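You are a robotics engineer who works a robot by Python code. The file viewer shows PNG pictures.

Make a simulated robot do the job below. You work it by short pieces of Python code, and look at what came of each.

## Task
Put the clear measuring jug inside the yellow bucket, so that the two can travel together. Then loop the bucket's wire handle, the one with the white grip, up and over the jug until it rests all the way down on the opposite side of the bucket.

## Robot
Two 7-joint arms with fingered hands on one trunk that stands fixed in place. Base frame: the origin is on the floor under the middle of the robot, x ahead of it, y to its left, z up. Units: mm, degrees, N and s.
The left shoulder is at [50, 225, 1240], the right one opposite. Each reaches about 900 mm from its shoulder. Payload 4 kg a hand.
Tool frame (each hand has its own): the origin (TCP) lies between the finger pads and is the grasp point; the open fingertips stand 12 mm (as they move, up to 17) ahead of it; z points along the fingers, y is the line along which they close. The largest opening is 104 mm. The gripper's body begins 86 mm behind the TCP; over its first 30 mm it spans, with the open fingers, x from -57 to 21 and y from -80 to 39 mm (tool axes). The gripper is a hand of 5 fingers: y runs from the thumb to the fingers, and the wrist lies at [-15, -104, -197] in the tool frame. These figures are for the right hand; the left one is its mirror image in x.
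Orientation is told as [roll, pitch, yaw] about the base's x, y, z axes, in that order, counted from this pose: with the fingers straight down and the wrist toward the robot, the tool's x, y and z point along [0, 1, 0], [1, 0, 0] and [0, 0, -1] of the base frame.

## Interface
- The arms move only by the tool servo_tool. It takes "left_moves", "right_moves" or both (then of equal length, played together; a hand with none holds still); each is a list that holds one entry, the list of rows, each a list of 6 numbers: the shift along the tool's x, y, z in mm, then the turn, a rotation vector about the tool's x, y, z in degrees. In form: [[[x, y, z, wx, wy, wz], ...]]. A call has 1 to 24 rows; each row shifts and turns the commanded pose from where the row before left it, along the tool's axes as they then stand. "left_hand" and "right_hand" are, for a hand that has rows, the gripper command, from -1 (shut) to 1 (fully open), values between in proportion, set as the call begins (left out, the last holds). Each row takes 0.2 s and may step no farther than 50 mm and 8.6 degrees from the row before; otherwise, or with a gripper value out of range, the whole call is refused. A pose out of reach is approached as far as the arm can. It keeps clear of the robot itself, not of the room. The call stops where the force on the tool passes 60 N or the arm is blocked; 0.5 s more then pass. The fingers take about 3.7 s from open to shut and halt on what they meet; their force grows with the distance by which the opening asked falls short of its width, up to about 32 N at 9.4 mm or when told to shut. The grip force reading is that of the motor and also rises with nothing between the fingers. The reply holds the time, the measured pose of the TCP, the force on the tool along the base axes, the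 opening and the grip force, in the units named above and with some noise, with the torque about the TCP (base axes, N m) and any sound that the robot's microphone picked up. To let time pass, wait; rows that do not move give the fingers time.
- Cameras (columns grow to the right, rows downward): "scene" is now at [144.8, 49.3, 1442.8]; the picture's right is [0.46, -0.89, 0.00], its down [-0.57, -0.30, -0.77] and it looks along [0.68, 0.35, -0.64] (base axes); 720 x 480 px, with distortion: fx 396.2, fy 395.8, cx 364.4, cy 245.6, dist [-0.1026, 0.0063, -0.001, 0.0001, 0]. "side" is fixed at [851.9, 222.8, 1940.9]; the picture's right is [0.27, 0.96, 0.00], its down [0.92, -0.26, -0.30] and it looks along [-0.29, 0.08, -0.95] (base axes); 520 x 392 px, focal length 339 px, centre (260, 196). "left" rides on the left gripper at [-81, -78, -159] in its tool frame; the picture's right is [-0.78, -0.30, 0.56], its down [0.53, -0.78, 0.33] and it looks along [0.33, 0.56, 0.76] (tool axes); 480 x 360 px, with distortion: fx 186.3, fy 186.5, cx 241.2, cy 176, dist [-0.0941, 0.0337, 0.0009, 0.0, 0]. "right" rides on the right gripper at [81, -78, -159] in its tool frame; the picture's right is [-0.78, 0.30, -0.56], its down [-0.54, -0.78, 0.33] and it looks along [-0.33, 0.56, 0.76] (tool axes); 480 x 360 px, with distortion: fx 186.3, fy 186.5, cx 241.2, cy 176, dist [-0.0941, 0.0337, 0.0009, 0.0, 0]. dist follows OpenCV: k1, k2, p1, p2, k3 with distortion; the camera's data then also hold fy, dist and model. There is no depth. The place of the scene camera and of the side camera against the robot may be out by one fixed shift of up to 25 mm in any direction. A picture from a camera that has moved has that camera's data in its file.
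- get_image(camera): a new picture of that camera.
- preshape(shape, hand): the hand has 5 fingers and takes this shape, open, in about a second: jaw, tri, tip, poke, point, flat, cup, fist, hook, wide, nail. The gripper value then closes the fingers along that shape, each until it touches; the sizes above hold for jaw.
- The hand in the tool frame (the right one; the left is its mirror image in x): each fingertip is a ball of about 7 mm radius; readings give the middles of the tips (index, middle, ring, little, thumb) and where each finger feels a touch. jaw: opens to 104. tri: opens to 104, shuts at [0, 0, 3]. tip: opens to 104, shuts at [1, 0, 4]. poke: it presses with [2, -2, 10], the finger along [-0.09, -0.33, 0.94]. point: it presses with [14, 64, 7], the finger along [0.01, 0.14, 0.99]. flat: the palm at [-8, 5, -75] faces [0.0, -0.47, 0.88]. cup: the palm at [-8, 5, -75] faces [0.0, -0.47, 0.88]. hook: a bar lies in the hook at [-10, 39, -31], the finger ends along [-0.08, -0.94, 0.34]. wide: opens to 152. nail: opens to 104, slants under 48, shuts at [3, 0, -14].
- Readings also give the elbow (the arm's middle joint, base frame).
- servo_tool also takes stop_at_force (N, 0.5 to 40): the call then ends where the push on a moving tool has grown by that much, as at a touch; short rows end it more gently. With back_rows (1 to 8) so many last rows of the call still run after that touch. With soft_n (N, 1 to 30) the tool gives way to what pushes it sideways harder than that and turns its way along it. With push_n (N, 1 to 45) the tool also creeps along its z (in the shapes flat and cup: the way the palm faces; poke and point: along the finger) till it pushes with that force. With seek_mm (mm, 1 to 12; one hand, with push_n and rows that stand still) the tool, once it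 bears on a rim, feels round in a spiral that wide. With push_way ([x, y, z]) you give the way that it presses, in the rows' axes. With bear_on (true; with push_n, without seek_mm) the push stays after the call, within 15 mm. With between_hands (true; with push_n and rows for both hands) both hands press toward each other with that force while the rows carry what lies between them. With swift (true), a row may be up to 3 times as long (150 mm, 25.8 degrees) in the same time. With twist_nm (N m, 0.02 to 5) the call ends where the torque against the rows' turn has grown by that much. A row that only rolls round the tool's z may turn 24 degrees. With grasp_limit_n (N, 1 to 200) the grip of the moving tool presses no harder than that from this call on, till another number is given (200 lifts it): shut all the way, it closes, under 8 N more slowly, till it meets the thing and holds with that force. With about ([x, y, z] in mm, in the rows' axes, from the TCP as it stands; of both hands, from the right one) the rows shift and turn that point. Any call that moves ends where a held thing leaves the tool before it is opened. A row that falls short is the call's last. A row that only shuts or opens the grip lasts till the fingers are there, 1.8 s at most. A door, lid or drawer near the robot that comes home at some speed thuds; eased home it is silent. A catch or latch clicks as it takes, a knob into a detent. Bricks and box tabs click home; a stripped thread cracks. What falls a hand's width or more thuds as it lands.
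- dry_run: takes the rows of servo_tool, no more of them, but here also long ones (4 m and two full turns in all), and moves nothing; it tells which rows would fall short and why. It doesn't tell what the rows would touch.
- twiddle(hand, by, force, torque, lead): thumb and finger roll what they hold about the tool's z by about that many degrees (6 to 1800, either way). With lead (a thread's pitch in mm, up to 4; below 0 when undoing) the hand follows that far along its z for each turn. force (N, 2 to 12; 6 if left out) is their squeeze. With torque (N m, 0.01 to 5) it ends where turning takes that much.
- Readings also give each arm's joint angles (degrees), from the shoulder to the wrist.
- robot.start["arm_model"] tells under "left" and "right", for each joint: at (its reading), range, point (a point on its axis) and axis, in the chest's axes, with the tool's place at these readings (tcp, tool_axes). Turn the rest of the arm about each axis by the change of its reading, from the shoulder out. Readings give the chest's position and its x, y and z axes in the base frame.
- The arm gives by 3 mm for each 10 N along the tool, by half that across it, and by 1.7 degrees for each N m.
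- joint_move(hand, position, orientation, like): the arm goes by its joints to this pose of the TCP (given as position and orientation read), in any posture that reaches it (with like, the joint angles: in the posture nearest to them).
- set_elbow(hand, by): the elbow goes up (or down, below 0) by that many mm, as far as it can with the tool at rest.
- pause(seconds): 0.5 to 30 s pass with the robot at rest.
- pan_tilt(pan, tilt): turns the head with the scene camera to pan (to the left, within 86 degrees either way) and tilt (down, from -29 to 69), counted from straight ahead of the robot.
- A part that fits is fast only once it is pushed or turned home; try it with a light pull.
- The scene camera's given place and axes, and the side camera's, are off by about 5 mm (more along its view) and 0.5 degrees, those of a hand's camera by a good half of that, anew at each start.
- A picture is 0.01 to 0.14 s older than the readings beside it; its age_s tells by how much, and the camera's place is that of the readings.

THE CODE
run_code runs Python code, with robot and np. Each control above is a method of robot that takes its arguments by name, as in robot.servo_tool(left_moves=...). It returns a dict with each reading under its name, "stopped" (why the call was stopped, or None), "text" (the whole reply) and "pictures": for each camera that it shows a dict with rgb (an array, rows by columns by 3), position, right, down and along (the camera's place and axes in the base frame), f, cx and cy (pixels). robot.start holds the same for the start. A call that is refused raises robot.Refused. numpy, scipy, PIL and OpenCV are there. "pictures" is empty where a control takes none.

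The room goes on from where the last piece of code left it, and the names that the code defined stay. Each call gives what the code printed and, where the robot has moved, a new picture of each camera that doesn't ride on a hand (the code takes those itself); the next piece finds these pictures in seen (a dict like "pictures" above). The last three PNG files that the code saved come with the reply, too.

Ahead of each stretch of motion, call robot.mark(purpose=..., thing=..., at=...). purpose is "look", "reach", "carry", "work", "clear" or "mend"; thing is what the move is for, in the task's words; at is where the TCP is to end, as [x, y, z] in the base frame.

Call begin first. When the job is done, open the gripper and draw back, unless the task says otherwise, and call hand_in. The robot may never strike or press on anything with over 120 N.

Request:
begin()

```text
The code runs in /workdir/runs/start0.
clock: 0.0
left_position: [334.7, 361.5, 1352.4]
left_orientation: [-0.2, 0.1, 23.1]
left_ft_force: [-0.8, -0.5, -0.7]
left_torque: [0.01, 0.0, -0.01]
left_finger_gap: 103.7
left_grip_force: 0.1
left_shape: jaw
left_fingertips: [[-6.0, 57.6, 3.0], [10.8, 59.3, 3.8], [28.3, 60.2, -0.3], [42.7, 57.4, -18.1], [0.2, -59.6, 1.4]]
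left_joint angles: [23.3, 121.2, 23.1, 119.8, 110.4, -91.1, 56.7]
left_elbow: [-5.8, 520.0, 1420.2]
right_position: [461.3, 0.1, 1386.0]
right_orientation: [0.0, 0.0, 22.8]
right_ft_force: [-1.0, 0.6, 0.1]
right_torque: [-0.03, -0.03, -0.01]
right_finger_gap: 104.0
right_grip_force: 0.2
right_shape: jaw
right_fingertips: [[6.0, 57.5, 3.1], [-11.9, 58.1, 4.0], [-27.7, 58.5, -0.4], [-42.8, 57.2, -18.6], [-0.1, -58.9, 1.9]]
right_joint angles: [120.9, 21.6, -68.2, 92.2, 91.8, -97.7, 51.8]
right_elbow: [330.4, -337.5, 1416.6]
chest position: [0.2, 0.1, 1241.0]
chest axes: [[1.0, 0.0, 0.0], [0.0, 1.0, 0.0], [0.0, 0.0, 1.0]]
head pan, tilt: [27.5, 40.0]
at 0 s; pictures: scene, side
```

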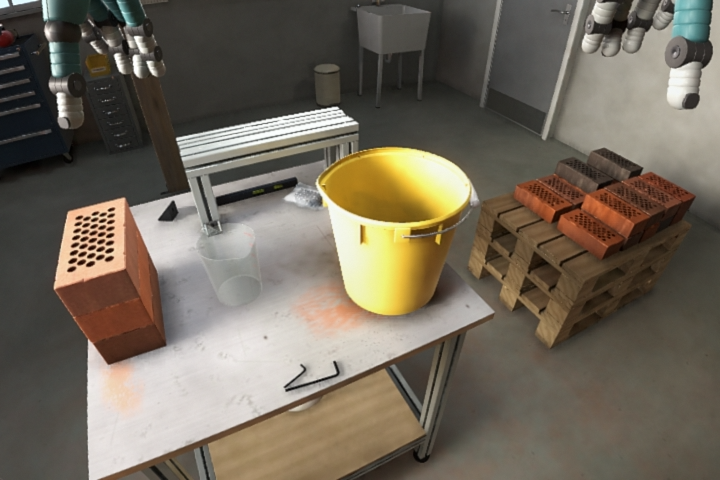

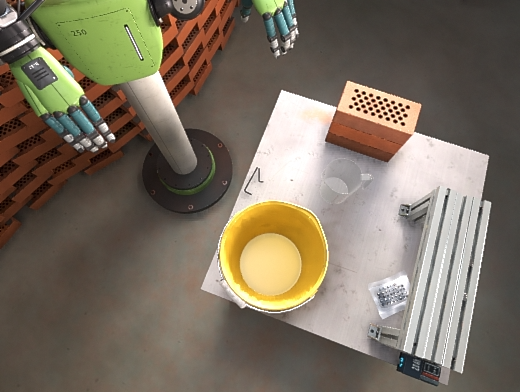

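```python
import cv2, json
from PIL import Image
S=robot.start
print(S.keys())
for k,v in S['pictures'].items():
    print(k,{a:(b if a!='rgb' else b.shape) for a,b in v.items()})
print(S['arm_model'])
def save(img,name,box=None,s=3):
    if box: img=img[box[1]:box[3],box[0]:box[2]]
    Image.fromarray(cv2.resize(np.ascontiguousarray(img),None,fx=s,fy=s,interpolation=cv2.INTER_CUBIC)).save(name)
P0=S['pictures']
save(P0['scene']['rgb'],'a.png',(300,130,500,330),5)
save(P0['side']['rgb'],'b.png',(200,140,400,330),5)
save(P0['scene']['rgb'],'c.png',(170,200,290,320),8)
```

```text
dict_keys(['stopped', 'text', 'clock', 'left_position', 'left_orientation', 'left_ft_force', 'left_torque', 'left_finger_gap', 'left_grip_force', 'left_shape', 'left_fingertips', 'left_joint angles', 'left_elbow', 'right_position', 'right_orientation', 'right_ft_force', 'right_torque', 'right_finger_gap', 'right_grip_force', 'right_shape', 'right_fingertips', 'right_joint angles', 'right_elbow', 'chest position', 'chest axes', 'head pan, tilt', 'pictures', 'arm_model'])
scene {'position': array([ 144.8,   49.3, 1442.8]), 'right': array([ 0.4613, -0.8872,  0.    ]), 'down': array([-0.5708, -0.2968, -0.7656]), 'along': array([ 0.6792,  0.3532, -0.6434]), 'f': 396.2, 'cx': 364.4, 'cy': 245.6, 'fy': 395.8, 'dist': array([-1.026e-01,  6.300e-03, -1.000e-03,  1.000e-04,  0.000e+00]), 'model': 'radial', 'age_s': 0.079, 'rgb': (480, 720, 3)}
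right {'position': array([ 358.4,   44.3, 1547. ]), 'right': array([ 0.5746, -0.6005,  0.5562]), 'down': array([-0.5074, -0.7945, -0.3335]), 'along': array([ 0.6421, -0.0907, -0.7612]), 'f': 186.3, 'cx': 241.2, 'cy': 176.0, 'fy': 186.5, 'dist': array([-0.0941,  0.0337,  0.0009,  0.    ,  0.    ]), 'model': 'radial', 'age_s': 0.076, 'rgb': (360, 480, 3)}
left {'position': array([ 296.2,  256.4, 1513. ]), 'right': array([ 0.0314, -0.8302, -0.5566]), 'down': array([-0.9246,  0.1874, -0.3318]), 'along': array([ 0.3797,  0.525 , -0.7617]), 'f': 186.3, 'cx': 241.2, 'cy': 176.0, 'fy': 186.5, 'dist': array([-0.0941,  0.0337,  0.0009,  0.    ,  0.    ]), 'model': 'radial', 'age_s': 0.089, 'rgb': (360, 480, 3)}
side {'position': array([ 851.9,  222.8, 1940.9]), 'right': array([0.2728, 0.9621, 0.    ]), 'down': array([ 0.9177, -0.2602, -0.3001]), 'along': array([-0.2887,  0.0819, -0.9539]), 'f': 338.9, 'cx': 260.0, 'cy': 196.0, 'age_s': 0.093, 'rgb': (392, 520, 3)}
{'left': {'at': [23.32, 121.17, 23.12, 119.81, 110.37, -91.13, 56.69], 'range': [[-66.0, 170.0], [-23.0, 147.0], [-147.0, 147.0], [2.0, 144.0], [-164.0, 164.0], [-115.0, 115.0], [-172.0, 172.0]], 'point': [[50.0, 155.0, 0.0], [50.0, 225.0, 0.0], [28.5, 314.8, 49.9], [-7.5, 520.4, 179.8], [72.0, 469.7, 231.4], [233.4, 334.7, 309.3], [263.9, 347.6, 265.4]], 'axis': [[0.0, -1.0, 0.0], [0.9183, 0.0, 0.3958], [0.2048, -0.8557, -0.4753], [0.672, 0.476, -0.5673], [-0.7193, 0.6017, -0.3472], [-0.399, -0.7669, -0.5026], [-0.5544, -0.2348, 0.7984]], 'slides': [False, False, False, False, False, False, False], 'tcp': [335.6, 361.6, 112.1], 'tool_axes': [[-0.3913, 0.9203, -0.0011], [0.9203, 0.3913, 0.0003], [0.0007, -0.0008, -1.0]]}, 'right': {'at': [120.89, 21.64, -68.2, 92.17, 91.78, -97.73, 51.8], 'range': [[-66.0, 170.0], [-23.0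, 147.0], [-147.0, 147.0], [2.0, 144.0], [-164.0, 164.0], [-115.0, 115.0], [-172.0, 172.0]], 'point': [[50.0, -155.0, 0.0], [50.0, -225.0, 0.0], [133.8, -263.7, 50.1], [331.2, -336.8, 176.9], [355.0, -251.0, 237.1], [371.3, -54.4, 343.9], [401.8, -41.5, 300.0]], 'axis': [[0.0, -1.0, 0.0], [0.5134, 0.0, -0.8581], [0.7976, -0.3688, 0.4772], [-0.5942, -0.3452, 0.7264], [0.0729, 0.8764, 0.4761], [0.819, -0.325, 0.4728], [0.5542, 0.2344, -0.7987]], 'slides': [False, False, False, False, False, False, False], 'tcp': [461.6, 0.1, 146.7], 'tool_axes': [[-0.3896, 0.921, 0.0], [0.921, 0.3896, -0.0001], [-0.0001, 0.0, -1.0]]}}
at 0 s; pictures: a.png, b.png, c.png
```

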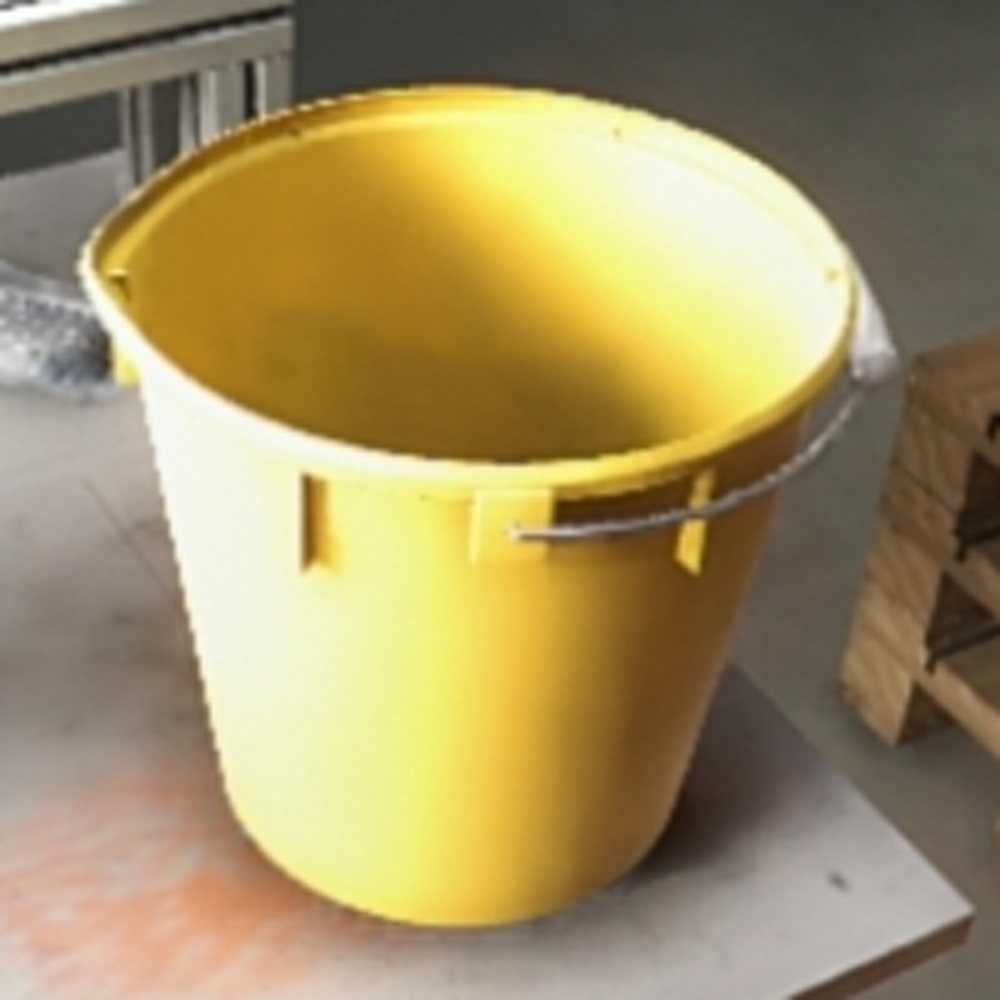

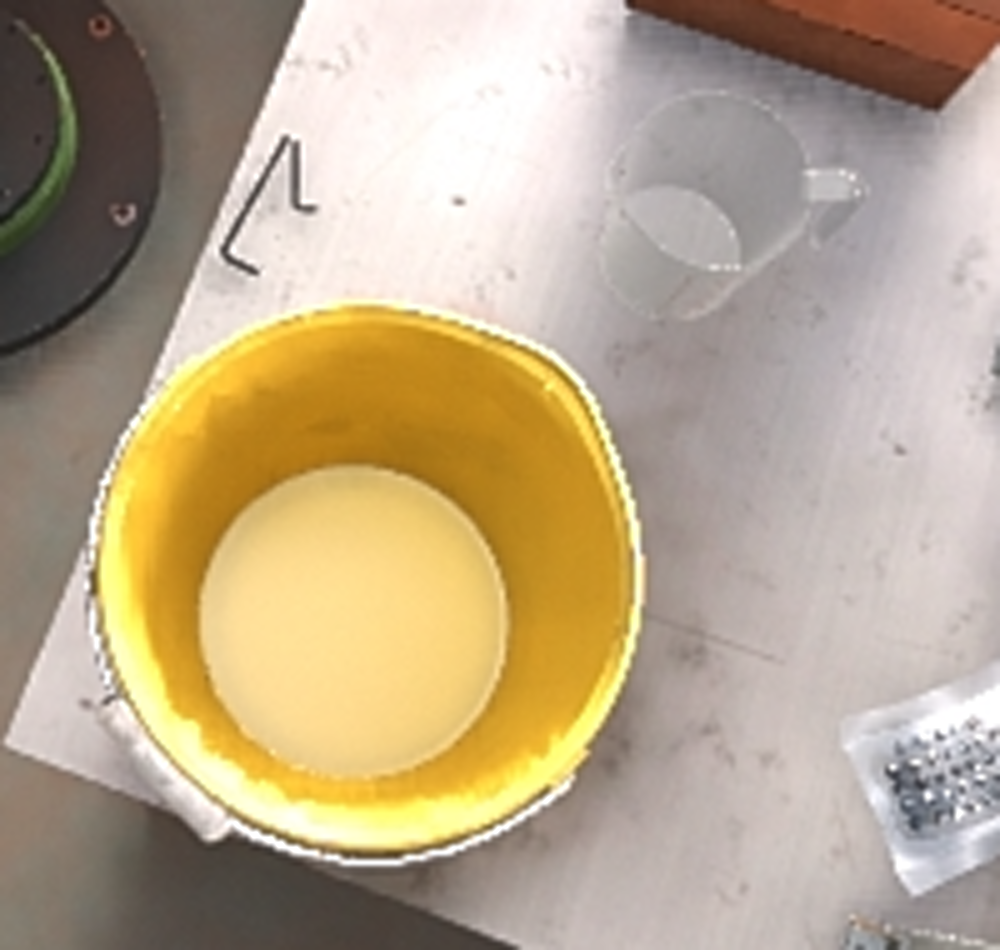

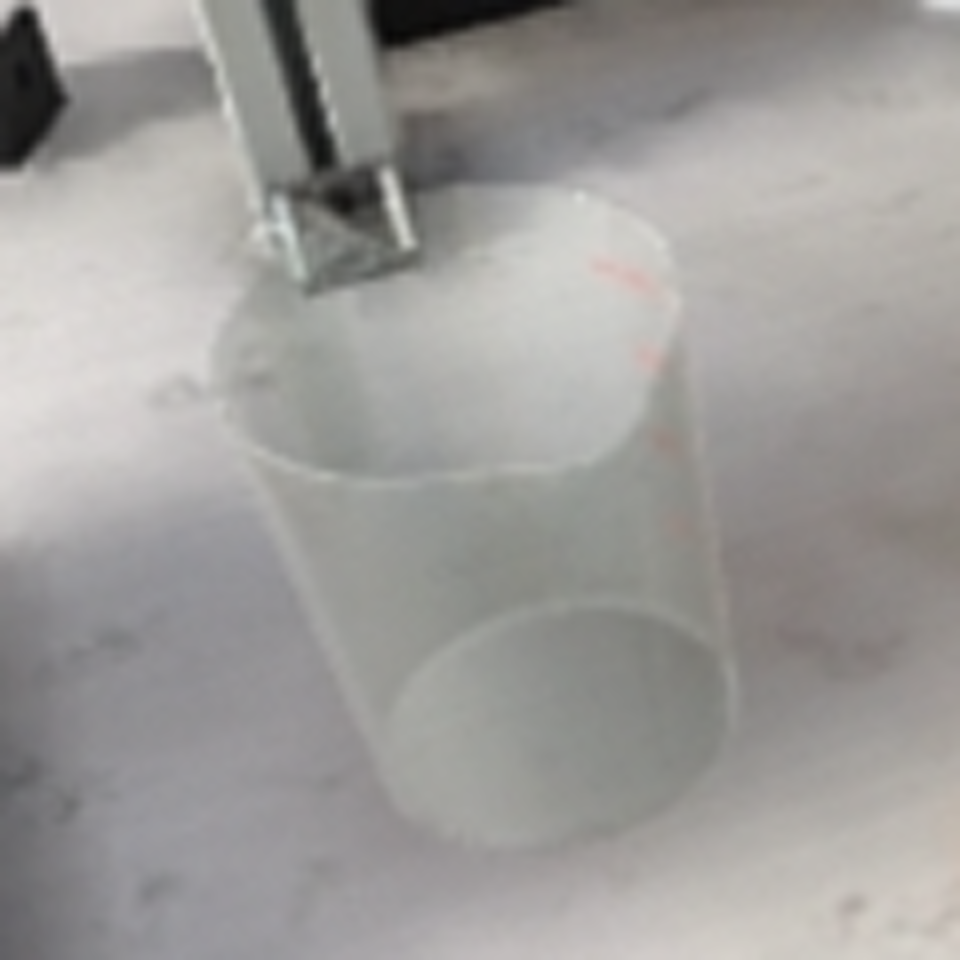

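```python
save(P0['left']['rgb'],'a.png',None,2.5)
save(P0['right']['rgb'],'b.png',None,2.5)
save(P0['side']['rgb'],'c.png',None,2.5)
```

```text
at 0 s; pictures: a.png, b.png, c.png
```

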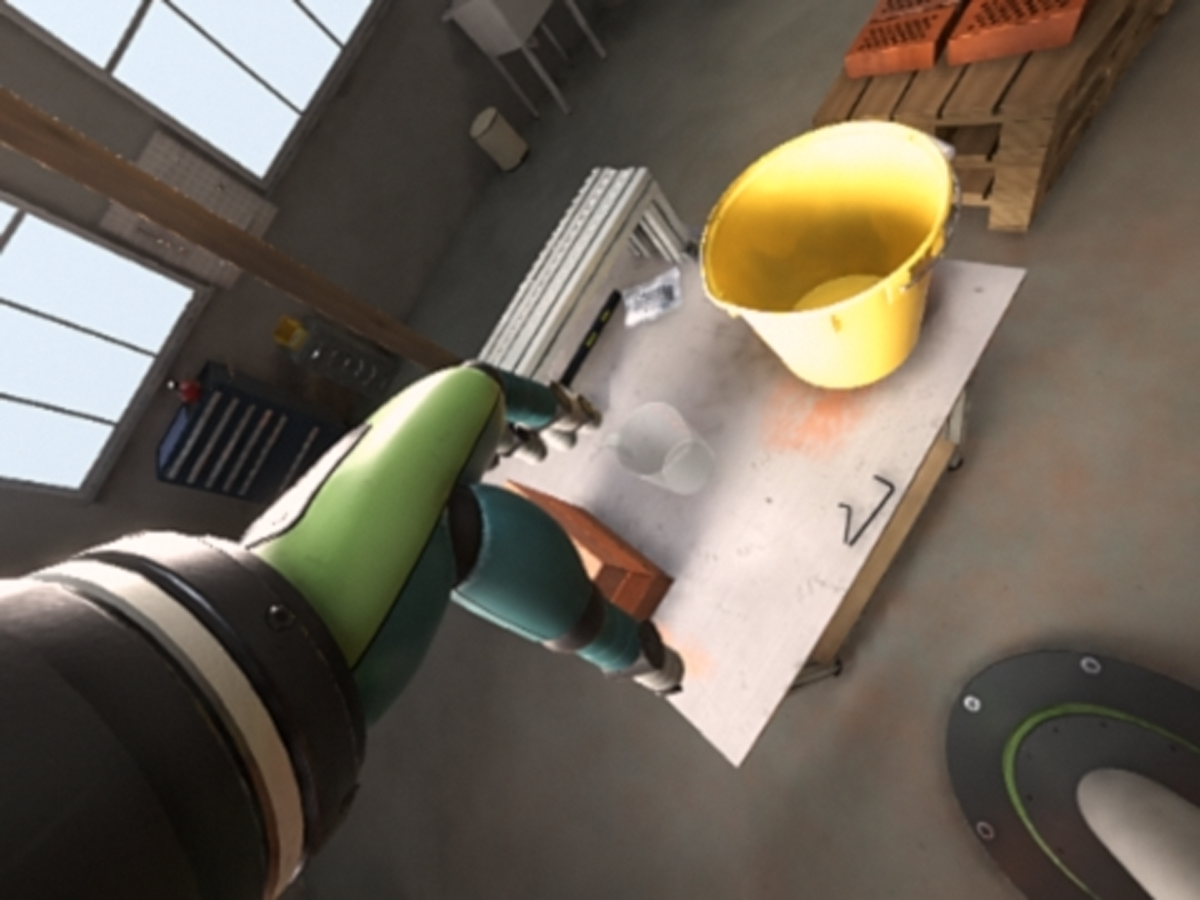

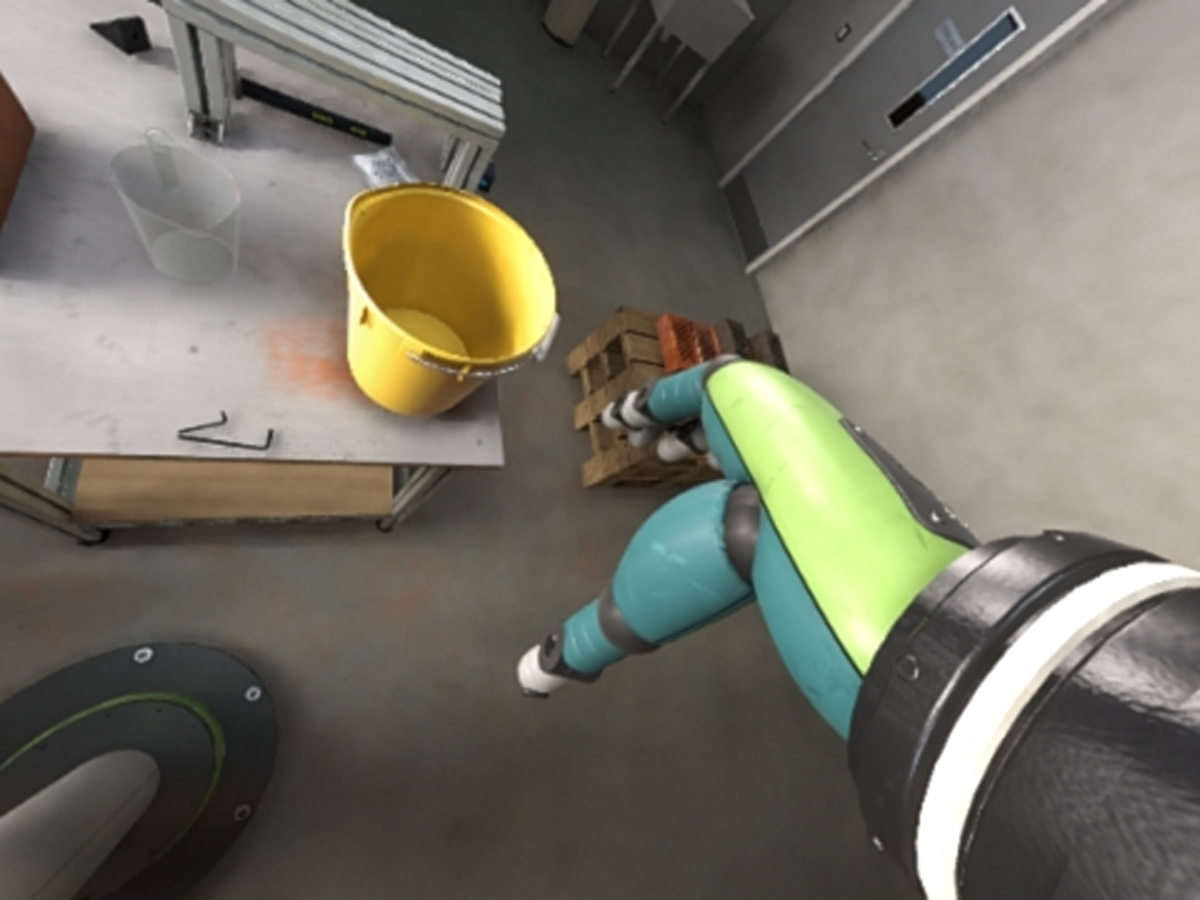

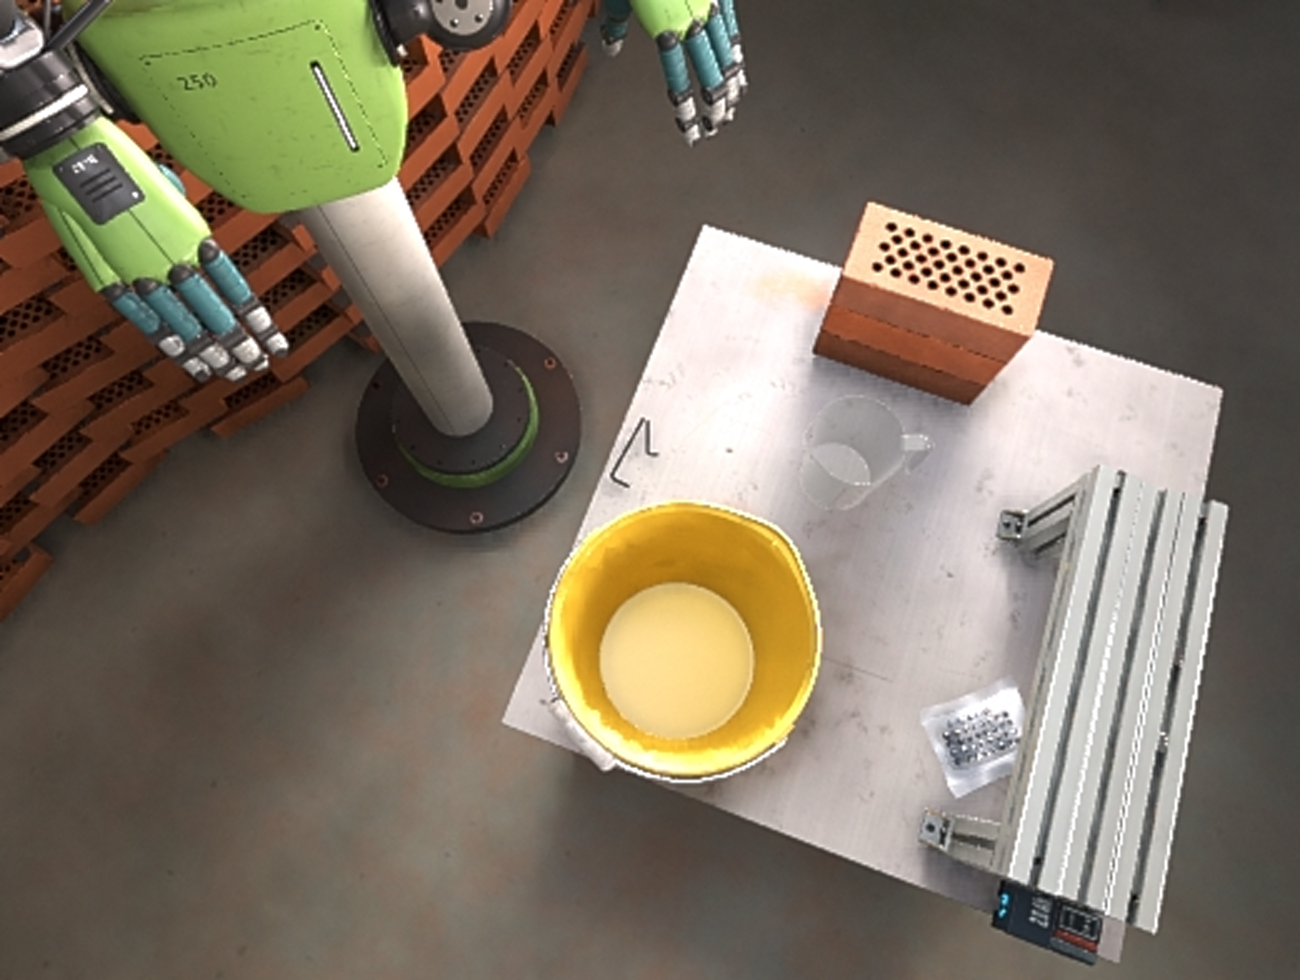

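```python
from scipy.optimize import least_squares
from scipy.spatial.transform import Rotation as Rot
def Kd(c):
    K=np.array([[c['f'],0,c['cx']],[0,c.get('fy',c['f']),c['cy']],[0,0,1.]])
    return K,np.array(c.get('dist',np.zeros(5)),float)
def Rc(c): return np.array([c['right'],c['down'],c['along']],float)
def ray(c,uv):
    K,d=Kd(c)
    p=cv2.undistortPointsIter(np.array([[uv]],float),K,d,None,None,(3,100,1e-9))[0,0]
    v=Rc(c).T@np.array([p[0],p[1],1]);return np.array(c['position'],float),v/np.linalg.norm(v)
def proj(c,X):
    X=np.atleast_2d(np.array(X,float));K,d=Kd(c)
    Y=(X-np.array(c['position']))@Rc(c).T
    return cv2.projectPoints(Y,np.zeros(3),np.zeros(3),K,d)[0][:,0]
def tri(obs):
    A=np.zeros((3,3));b=np.zeros(3)
    for c,uv in obs:
        o,v=ray(c,uv);M=np.eye(3)-np.outer(v,v);A+=M;b+=M@o
    X=np.linalg.solve(A,b)
    return X,[np.round(proj(c,X)[0]-np.array(uv),1) for c,uv in obs]
def onz(c,uv,z):
    o,v=ray(c,uv);return o+v*(z-o[2])/v[2]
sc,sd,L0,R0=P0['scene'],P0['side'],P0['left'],P0['right']
def crop(c,box,s,grid=10):
    img=c['rgb'] if isinstance(c,dict) else c
    im=cv2.resize(np.ascontiguousarray(img[box[1]:box[3],box[0]:box[2]]),None,fx=s,fy=s,interpolation=cv2.INTER_CUBIC)
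    return im
q=lambda u,v:(u/2.5,v/2.5)
pts={'A':[(sc,(494.5,312.6)),(sd,(201,289)),(R0,q(503,465)),(L0,q(1026,269))],
'B':[(sd,q(703,225)),(L0,q(738,766))],
'spot':[(sc,(266,337.5)),(sd,(291.8,180.3)),(R0,q(193,349)),(L0,q(769,500))],
'spot2':[(sc,(467.6,306)),(sd,(217.4,280.8)),(R0,q(479,441)),(L0,q(978,289))],
'key':[(sc,(338,374)),(sd,(245,191.2)),(R0,q(267,447)),(L0,q(892,487))],
'piv':[(sc,(402.6,236.6)),(R0,q(410,355)),(L0,q(905,289))]}
for k,o in pts.items():
    X,e=tri(o);print(k,X.round(1),e)
    oo=[x for x in o if x[0] is L0 or x[0] is R0]
    if len(oo)==2: print('   hands',tri(oo))
```

```text
A [760.3  47.3 803. ] [array([ 4.4, -1.7]), array([-0.9,  0.6]), array([-1.5, -0.6]), array([-1.5,  1.6])]
   hands (array([766.51978533,  41.11853396, 800.0643041 ]), [array([ 0., -0.]), array([0.1, 0.1])])
B [123.3 508.2 814.4] [array([-1.6,  1.1]), array([-2.1,  0.4])]
spot [484.3 439.9 801. ] [array([ 3.3, -1.1]), array([-1.4,  1.2]), array([-2. , -0.5]), array([-1.7,  1.1])]
   hands (array([486.06681048, 431.26373955, 809.28236825]), [array([-0.2,  0.1]), array([-0.1, -0.1])])
spot2 [750.  105.1 804.9] [array([ 3.9, -1.6]), array([-0.7,  0.6]), array([-1.6, -0.3]), array([-1.3,  1.2])]
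   hands (array([755.13324003, 100.00440357, 803.37615899]), [array([-0.1,  0.2]), array([-0.1, -0.2])])
key [479.4 268.9 805.2] [array([ 4.2, -1.5]), array([-1.3,  1.1]), array([-2.5, -0.5]), array([-1.6,  1.2])]
   hands (array([484.16306915, 263.69134088, 802.36024653]), [array([-0.2,  0.2]), array([-0.1, -0.2])])
piv [ 619.4  215.1 1045.6] [array([ 6.4, -1. ]), array([-2. , -0.5]), array([-1.9,  1.3])]
   hands (array([ 622.28568814,  210.50653413, 1046.03411204]), [array([-0.2,  0.3]), array([-0.2, -0.3])])
at 0 s; pictures: none, as the robot has not moved
```

```python
def tile(c,uv,h=14,s=8,label=''):
    img=c['rgb'];u,v=uv
    M=np.array([[1/s,0,u-h],[0,1/s,v-h]],float)
    t=cv2.warpAffine(img,M,(2*h*s,2*h*s),flags=cv2.INTER_CUBIC|cv2.WARP_INVERSE_MAP)
    m=h*s
    for a,b in [((m-30,m),(m-8,m)),((m+8,m),(m+30,m)),((m,m-30),(m,m-8)),((m,m+8),(m,m+30))]: cv2.line(t,a,b,(255,0,0),1)
    cv2.putText(t,f'{label} {u:.1f},{v:.1f}',(2,14),0,0.45,(0,0,255),1)
    return t
cams={'sc':sc,'sd':sd,'L':L0,'R':R0}
O={'A':{'sc':(494.3,312.3),'sd':(200.8,288.5),'R':(201,185.7),'L':(410.1,107.3)},
'B':{'sd':(281,89.7),'L':(295,306.1)},
'spot':{'sc':(265.7,337),'sd':(291.4,179.9),'R':(76.9,139.3),'L':(307.3,199.7)},
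'spot2':{'sc':(467.2,305.6),'sd':(217,280.4),'R':(191.3,176.1),'L':(390.9,115.3)},
'key':{'sc':(338,374),'sd':(244.6,190.8),'R':(106.5,178.5),'L':(356.5,194.5)},
'key2':{'sc':(285,387),'sd':(257.5,167.5),'R':(72,173),'L':(340,217)},
'brick':{'sc':(166,345),'sd':(325,140.5),'L':(269.5,231.5)},
'piv':{'sc':(402.6,236.3),'R':(163.7,141.7),'L':(361.7,115.3)}}
def sheet(O,keys):
    rows=[]
    for k in keys:
        rows.append(np.hstack([tile(cams[n],O[k][n],label=k+' '+n) if n in O[k] else np.zeros((224,224,3),np.uint8) for n in cams]))
    return np.vstack(rows)
ks=list(O)
Image.fromarray(sheet(O,ks[:4])).save('a.png');Image.fromarray(sheet(O,ks[4:])).save('b.png')
B0=np.array([[0,1,0],[1,0,0],[0,0,-1.]]).T
def Rtool(o): return Rot.from_euler('xyz',o,degrees=True).as_matrix()@B0
tips={}
for h in ['left','right']:
    tips[h]=np.array(S[h+'_position'])+np.array(S[h+'_fingertips'])@Rtool(S[h+'_orientation']).T
rows=[]
for c in (sc,sd):
    for h in tips:
        rows.append(np.hstack([tile(c,p,h=28,s=4,label=h+str(i)) for i,p in enumerate(proj(c,tips[h]))]))
Image.fromarray(np.vstack(rows)).save('c.png')
```

```text
at 0 s; pictures: a.png, b.png, c.png
```

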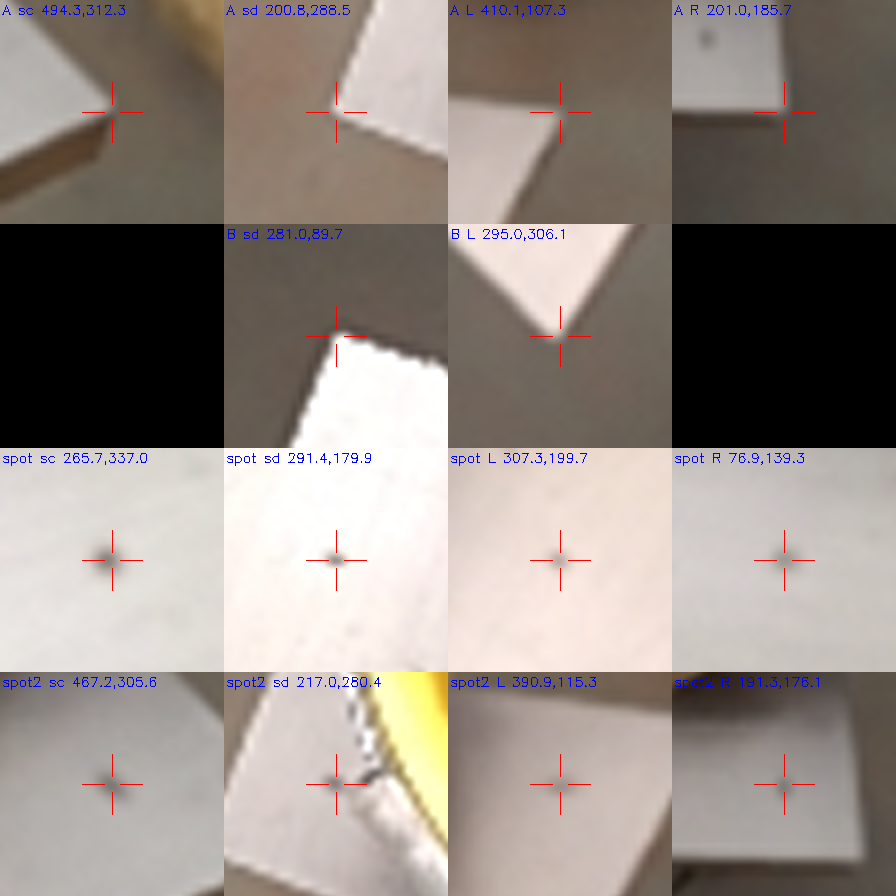

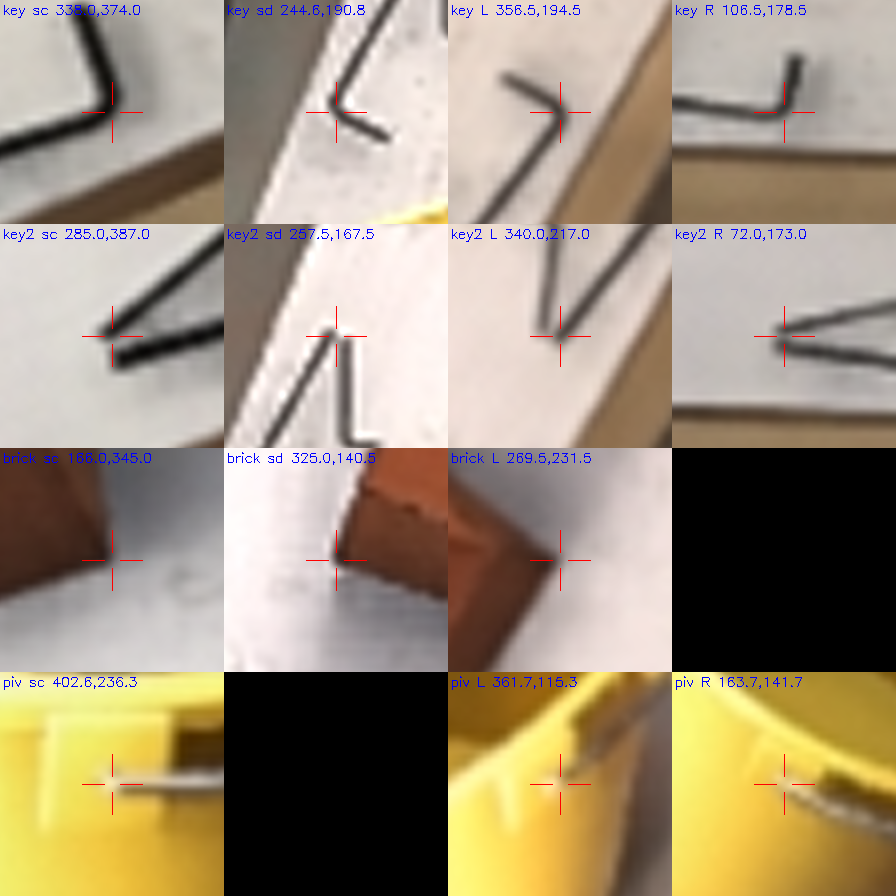

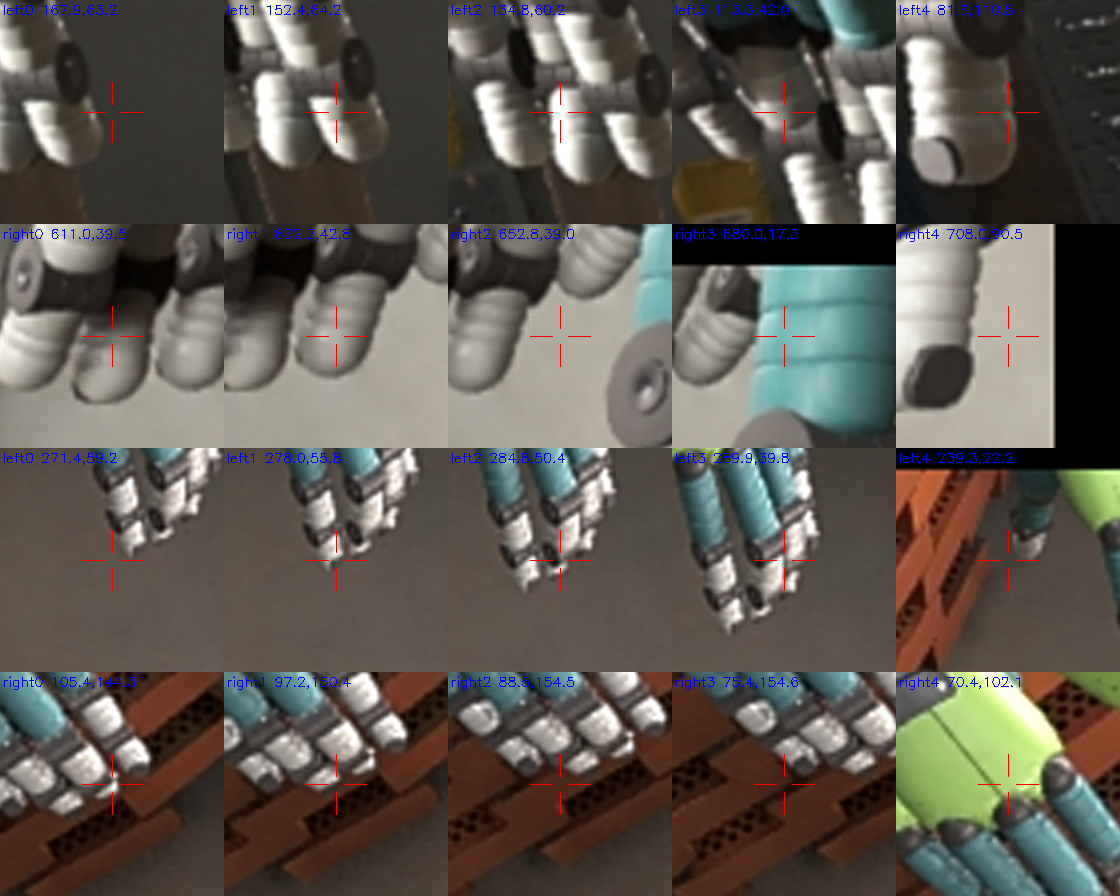

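```python
O['spot']['sc']=(265,337);O['spot2']['sc']=(467,305.6);O['A']['R']=(201.5,185.8)
O['key']={'sc':(337.3,374),'sd':(244.4,190.3),'R':(106.3,178.5),'L':(356.5,194.8)}
O['key2']={'sc':(285.3,390),'sd':(256.8,167),'R':(71,174.2),'L':(339.8,217.2)}
O['brick']['L']=(269,231.5)
ctrl=[('sc',tips['left'][0],(159.4,70.9)),('sc',tips['left'][1],(141.4,72.7)),('sc',tips['left'][2],(123.6,68.7)),('sc',tips['left'][4],(72,119.5)),
('sc',tips['right'][0],(590,45.5)),('sc',tips['right'][1],(610.5,48.5)),('sc',tips['right'][2],(632.8,45)),('sc',tips['right'][4],(683,95)),
('sd',tips['left'][0],(276.4,54.2)),('sd',tips['left'][4],(244.3,18.2)),('sd',tips['right'][0],(111.2,138.8))]
def adj(c,p):
    d=dict(c);R=Rot.from_rotvec(np.radians(p[3:6])).as_matrix()
    d['position']=np.array(c['position'])+p[:3]
    for k in('right','down','along'): d[k]=R@np.array(c[k])
    return d
names=list(cams);ks=list(O)
X0=[tri([(cams[n],uv) for n,uv in O[k].items()])[0] for k in ks]
def res(x):
    C={n:adj(cams[n],x[6*i:6*i+6]) for i,n in enumerate(names)};r=[]
    for i,n in enumerate(names):
        r+=list(x[6*i:6*i+3]/(15 if i<2 else 3));r+=list(x[6*i+3:6*i+6]/(0.5 if i<2 else 0.3))
    zt=x[24]
    for j,k in enumerate(ks):
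        X=x[25+3*j:28+3*j]
        for n,uv in O[k].items(): r+=list((proj(C[n],X)[0]-uv)/0.4)
        if k!='piv': r.append((X[2]-zt-(2 if 'key' in k else 0))/0.5)
    for n,X,uv in ctrl: r+=list((proj(C[n],X)[0]-uv)/2)
    return np.array(r)
sol=least_squares(res,np.r_[np.zeros(24),803,np.ravel(X0)])
x=sol.x;np.set_printoptions(precision=2,suppress=True,linewidth=160)
print(x[:24].reshape(4,6),x[24],sol.cost);print(dict(zip(ks,x[25:].reshape(-1,3))));print(sol.fun[-22:])
ADJ={n:x[6*i:6*i+6].copy() for i,n in enumerate(names)}
C={n:adj(cams[n],ADJ[n]) for n in names};ZT=x[24]
save(R0['rgb'],'a.png',(30,40,110,120),12)
save(L0['rgb'],'b.png',(230,145,300,215),12)
save(R0['rgb'],'c.png',(125,60,235,175),9)
```

```text
[[  2.57 -12.05   4.18   0.19  -0.35  -0.19]
 [  1.3  -13.87  -6.18   0.32  -0.15   0.03]
 [ -1.08   0.3    3.41   0.1    0.06  -0.12]
 [ -0.7    1.11  -0.08   0.03   0.02  -0.05]] 808.1619934077993 11.110613913023194
{'A': array([762.28,  43.47, 808.01]), 'B': array([122.62, 506.89, 808.15]), 'spot': array([486.89, 435.24, 808.17]), 'spot2': array([752.78, 101.26, 808.25]), 'key': array([481.04, 264.94, 810.1 ]), 'key2': array([409.11, 329.93, 810.25]), 'brick': array([374.95, 599.53, 808.19]), 'piv': array([ 618.51,  211.32, 1053.1 ])}
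[-1.04 -0.1   0.45 -0.52  0.71 -0.47 -0.81 -0.51  0.5   0.12  0.88  0.12  0.02 -0.11 -1.17  0.66 -0.13  0.29 -0.28 -0.32 -0.9   0.28]
at 0 s; pictures: a.png, b.png, c.png
```

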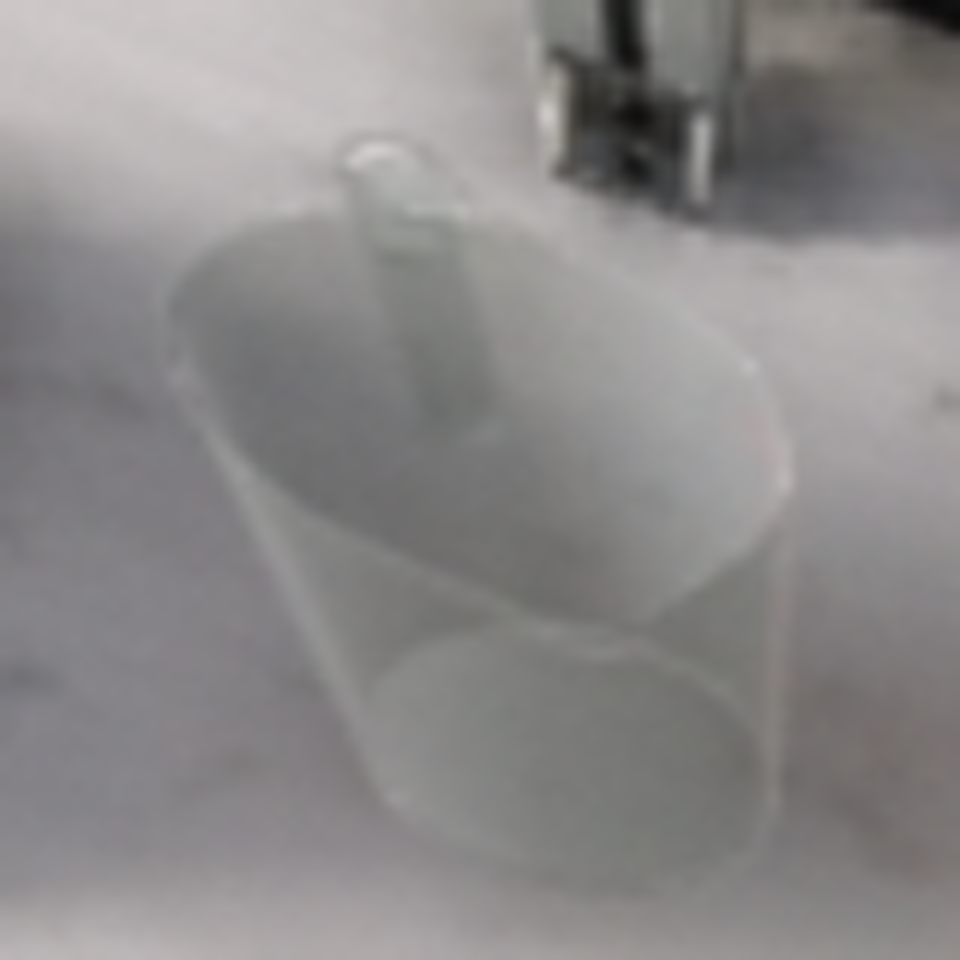

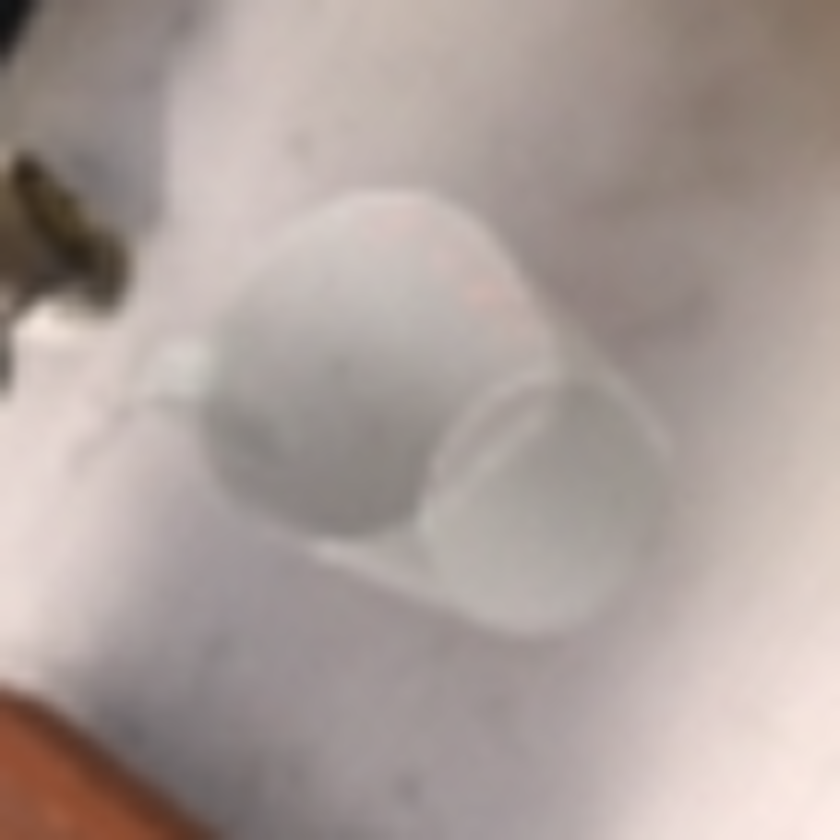

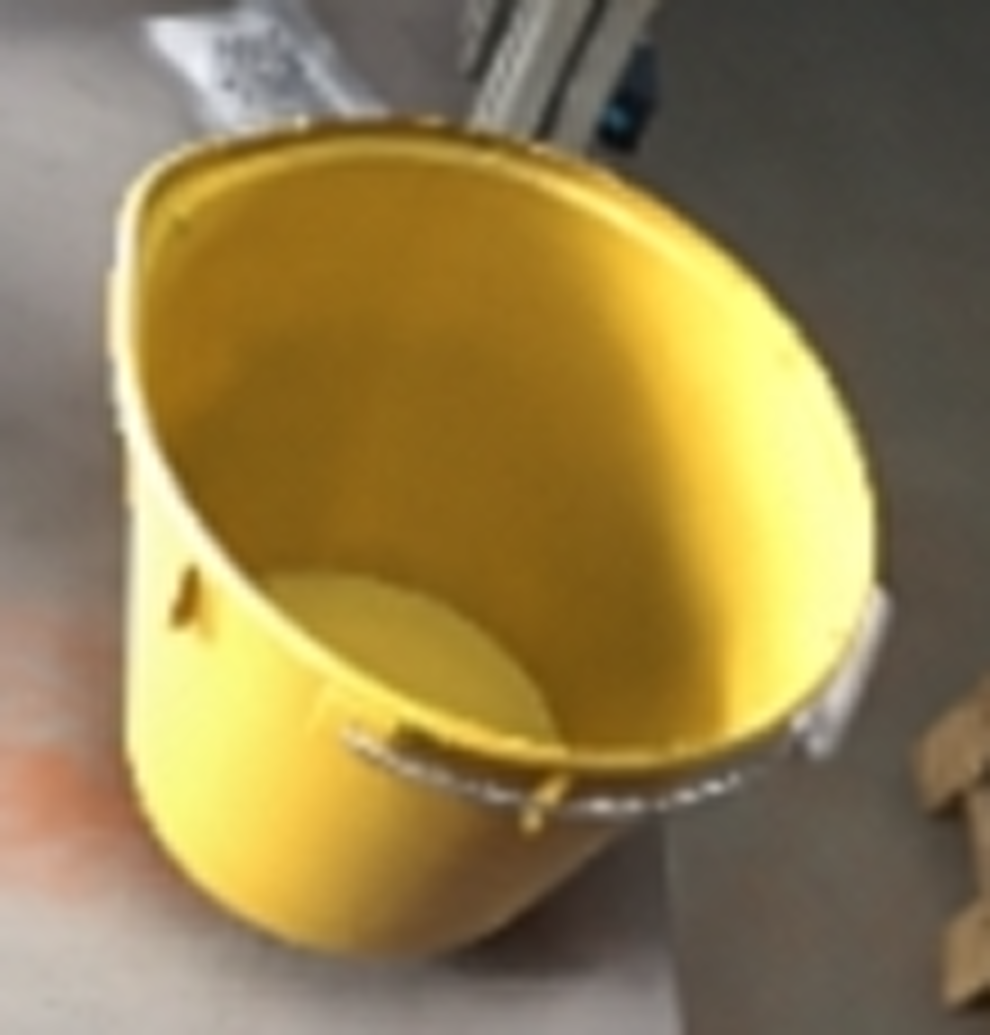

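```python
def px(b,s,l): return [(b[0]+(u+.5)/s-.5,b[1]+(v+.5)/s-.5) for u,v in l]
def fitc(obs,x0,z=None):
    def r(x):
        zz=x[3] if z is None else z
        return [np.linalg.norm(onz(c,uv,zz)[:2]-x[:2])-x[2] for c,l in obs for uv in l]
    s=least_squares(r,x0 if z is None else x0[:3],loss='soft_l1');return s.x,np.round(s.fun,1)
jr=[(C['sc'],px((170,200),8,[(212,365),(240,440),(300,472),(370,484),(640,400),(678,300),(660,235),(580,195),(480,185),(235,300)])),
(C['sd'],px((200,140),5,[(720,90),(770,105),(803,150),(808,200),(775,252),(730,267),(680,258),(660,110),(635,140)])),
(C['R'],px((30,40),12,[(165,310),(220,235),(320,210),(520,225),(640,285),(750,365),(790,480),(730,565),(240,460)])),
(C['L'],px((230,145),12,[(400,188),(480,230),(290,235),(215,340),(210,460),(260,520),(340,540)]))]
print('jug rim',fitc(jr,[520,560,55,950]))
jb=[(C['sc'],px((170,200),8,[(385,750),(430,665),(520,615),(600,600),(690,625),(732,700),(690,785),(600,835),(510,848),(420,825)])),
(C['sd'],px((200,140),5,[(665,185),(715,200),(740,250),(715,305),(670,320),(620,300),(600,255)])),
(C['R'],px((30,40),12,[(365,700),(420,645),(700,680),(775,790),(740,865),(640,895),(500,865),(395,800)])),
(C['L'],px((230,145),12,[(560,380),(640,420),(668,490),(630,585),(540,637),(450,600),(422,520),(470,420)]))]
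print('jug base',fitc(jb,[520,560,45,810]))
br=[(C['sc'],px((300,130),5,[(450,86),(560,94),(680,127),(790,195),(857,280),(760,445),(600,488),(450,486),(300,448)])),
(C['sd'],px((200,140),5,[(365,300),(250,330),(150,420),(100,560),(125,700),(250,826),(370,855),(520,810),(620,680),(642,570)])),
(C['R'],px((125,60),9,[(560,152),(700,232),(810,360),(876,540),(800,715),(650,772),(450,738),(280,630)]))]
print('bucket rim',fitc(br,[720,280,140,1075]))
bb=[(C['sd'],px((200,140),5,[(355,464),(460,505),(508,620),(460,735),(355,778),(245,735),(199,620),(245,510)])),
(C['R'],px((125,60),9,[(280,570),(380,578),(480,635),(545,710)]))]
print('bucket floor',fitc(bb,[720,280,100,815]))
bo=[(C['sc'],px((300,130),5,[(260,850),(350,908),(460,927),(570,905),(650,850)])),(C['R'],px((125,60),9,[(150,820),(250,920),(370,957),(480,930)]))]
print('bucket out',fitc(bo,[720,280,100,815],z=ZT))
print('grip near end',tri([(C['sc'],px((300,130),5,[(876,372)])[0]),(C['sd'],px((200,140),5,[(115,708)])[0]),(C['R'],px((125,60),9,[(812,745)])[0])]))
print('grip far end',tri([(C['sd'],px((200,140),5,[(222,830)])[0]),(C['R'],px((125,60),9,[(876,595)])[0])]))
print('jug handle',tri([(C['sd'],px((200,140),5,[(858,183)])[0]),(C['R'],px((30,40),12,[(375,152)])[0])]))
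print('jug handle root',tri([(C['sd'],px((200,140),5,[(808,185)])[0]),(C['R'],px((30,40),12,[(415,245)])[0])]))
print('jug handle low',tri([(C['sd'],px((200,140),5,[(815,238)])[0]),(C['R'],px((30,40),12,[(465,430)])[0])]))
print('brick top',tri([(C['sd'],(412.5,133.5)),(C['sc'],(125,197.5))]),tri([(C['sd'],(336,109.5)),(C['sc'],(125,268))]))
print('rack',tri([(C['sd'],(439.5,186)),(C['sc'],(184,163))]),tri([(C['sd'],(403,351)),(C['sc'],(358,123))]))
```

```text
jug rim (array([563.23, 564.01,  58.37, 953.63]), array([ 1.3,  1.3,  0.8,  0.7,  2.5, -2.2,  0.4,  0.7,  2.9,  3.1,  1.1,  3.2,  0.1, -0.9, -0.2, -0.2,  0.1, -2.8, -3.3, -0.3,  0.1, -0.6,  1.4, -2.1,  0. ,
        0.2,  1.2, -0.6,  1.5, -1.8, -2. , -2.6, -1.2, -2.2, -2.5]))
jug base (array([563.28, 566.61,  48.56, 810.55]), array([ 0.1,  0.3, -0.1,  0.9,  0.1, -0.6, -0.6, -1.6, -1.4,  0.6,  0.1,  1.7, -0.1,  0.4,  2.6,  4.1,  1.5, -0.1, -0.7, -2.6,  0.9,  3.9,  2.6, -1.6, -0.5,
       -2.6, -3. , -0.6, -0.2,  1.9,  0.6, -0.3, -2.9]))
bucket rim (array([ 747.76,  280.08,  139.38, 1068.38]), array([ 7.8,  6.5,  1.9, -4.2, -0.5,  5.8,  5.6,  3.1, -1.3,  1.4, -0.7, -3. , -2. ,  0.3,  0.8,  0.8, -0. , -2.4, -0.7, -0.2,  0.3, -4.7, -2.9, -1. ,  0.9,
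        0.7, -1.1]))
bucket floor (array([745.9 , 282.19, 101.5 , 810.36]), array([-0.5,  0.6, -1. , -0.7,  0.3,  2. ,  0.4, -0.9,  3. ,  2.2, -1.9, -0.9]))
bucket out (array([745.41, 282.57, 101.81]), array([-0.1, -0.7, -0.8, -0.7,  1.7,  0.9,  0.6,  1. , -1.6]))
grip near end (array([ 779.33,  135.25, 1043.48]), [array([-0.6,  0.2]), array([-0.4,  0.1]), array([ 0.1, -0.1])])
grip far end (array([ 851.39,  173.96, 1047.42]), [array([ 0.1, -0.1]), array([0.1, 0.1])])
jug handle (array([585.02, 656.04, 934.84]), [array([ 0.1, -0.1]), array([0. , 0.1])])
jug handle root (array([577.4 , 625.41, 936.4 ]), [array([ 0.3, -0.3]), array([0.5, 0.4])])
jug handle low (array([588.7 , 656.12, 838.52]), [array([ 0.1, -0.1]), array([0.1, 0.1])])
brick top (array([ 514.64,  786.1 , 1021.7 ]), [array([-0.2,  0.3]), array([-0.5, -0.2])]) (array([ 373.22,  594.07, 1020.81]), [array([ 0.2, -0.2]), array([0.6, 0.2])])
rack (array([ 688.35,  798.69, 1014.13]), [array([-0.1,  0.2]), array([-0.3, -0.1])]) (array([1061.14,  525.73, 1021.72]), [array([ 0.7, -0.6]), array([0.8, 0.2])])
at 0 s; pictures: none, as the robot has not moved
```

```python
CN={'sc':'scene','sd':'side','L':'left','R':'right'}
def grab(n,k=6):
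    ims=[]
    for i in range(k):
        r=robot.get_image(camera=CN[n]);c=r['pictures'][CN[n]];ims.append(c['rgb'].astype(float))
    c=dict(c);c['rgb']=np.clip(np.mean(ims,0),0,255).astype(np.uint8)
    return adj(c,ADJ[n]) if n in('sc','sd') else c
G={n:grab(n) for n in names}
for n in 'LR': G[n]=dict(C[n],rgb=G[n]['rgb'])
def over(c,box,s,curves,col=(255,0,0)):
    im=crop(c,box,s)
    for cu in curves:
        p=(proj(c,cu)-box[:2]+.5)*s-.5
        for a in p: cv2.circle(im,(int(round(a[0])),int(round(a[1]))),1,col,-1)
    return im
def circ(c,r,z,n=90):
    t=np.linspace(0,2*np.pi,n);return np.c_[c[0]+r*np.cos(t),c[1]+r*np.sin(t),np.full(n,z)]
BC=np.array([746,282.]);ang=np.radians(28.8);AX=np.array([np.cos(ang),np.sin(ang),0]);NN=np.array([np.sin(ang),-np.cos(ang),0]);Z=np.array([0,0,1.])
PV=np.r_[BC,1053]
def bail(el,R=146):
    t=np.linspace(0,np.pi,40)[:,None];e=np.radians(el)
    return PV+146*np.cos(t)*AX+R*np.sin(t)*(np.cos(e)*NN+np.sin(e)*Z)
cu=[circ(BC,139,1072),bail(-3)]
Image.fromarray(over(G['sc'],(305,135,495,260),7,cu)).save('a.png')
Image.fromarray(over(G['sd'],(208,190,340,322),8,cu)).save('b.png')
Image.fromarray(over(G['L'],(272,40,395,160),8,cu)).save('c.png')
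```

```text
at 0 s; pictures: a.png, b.png, c.png
```

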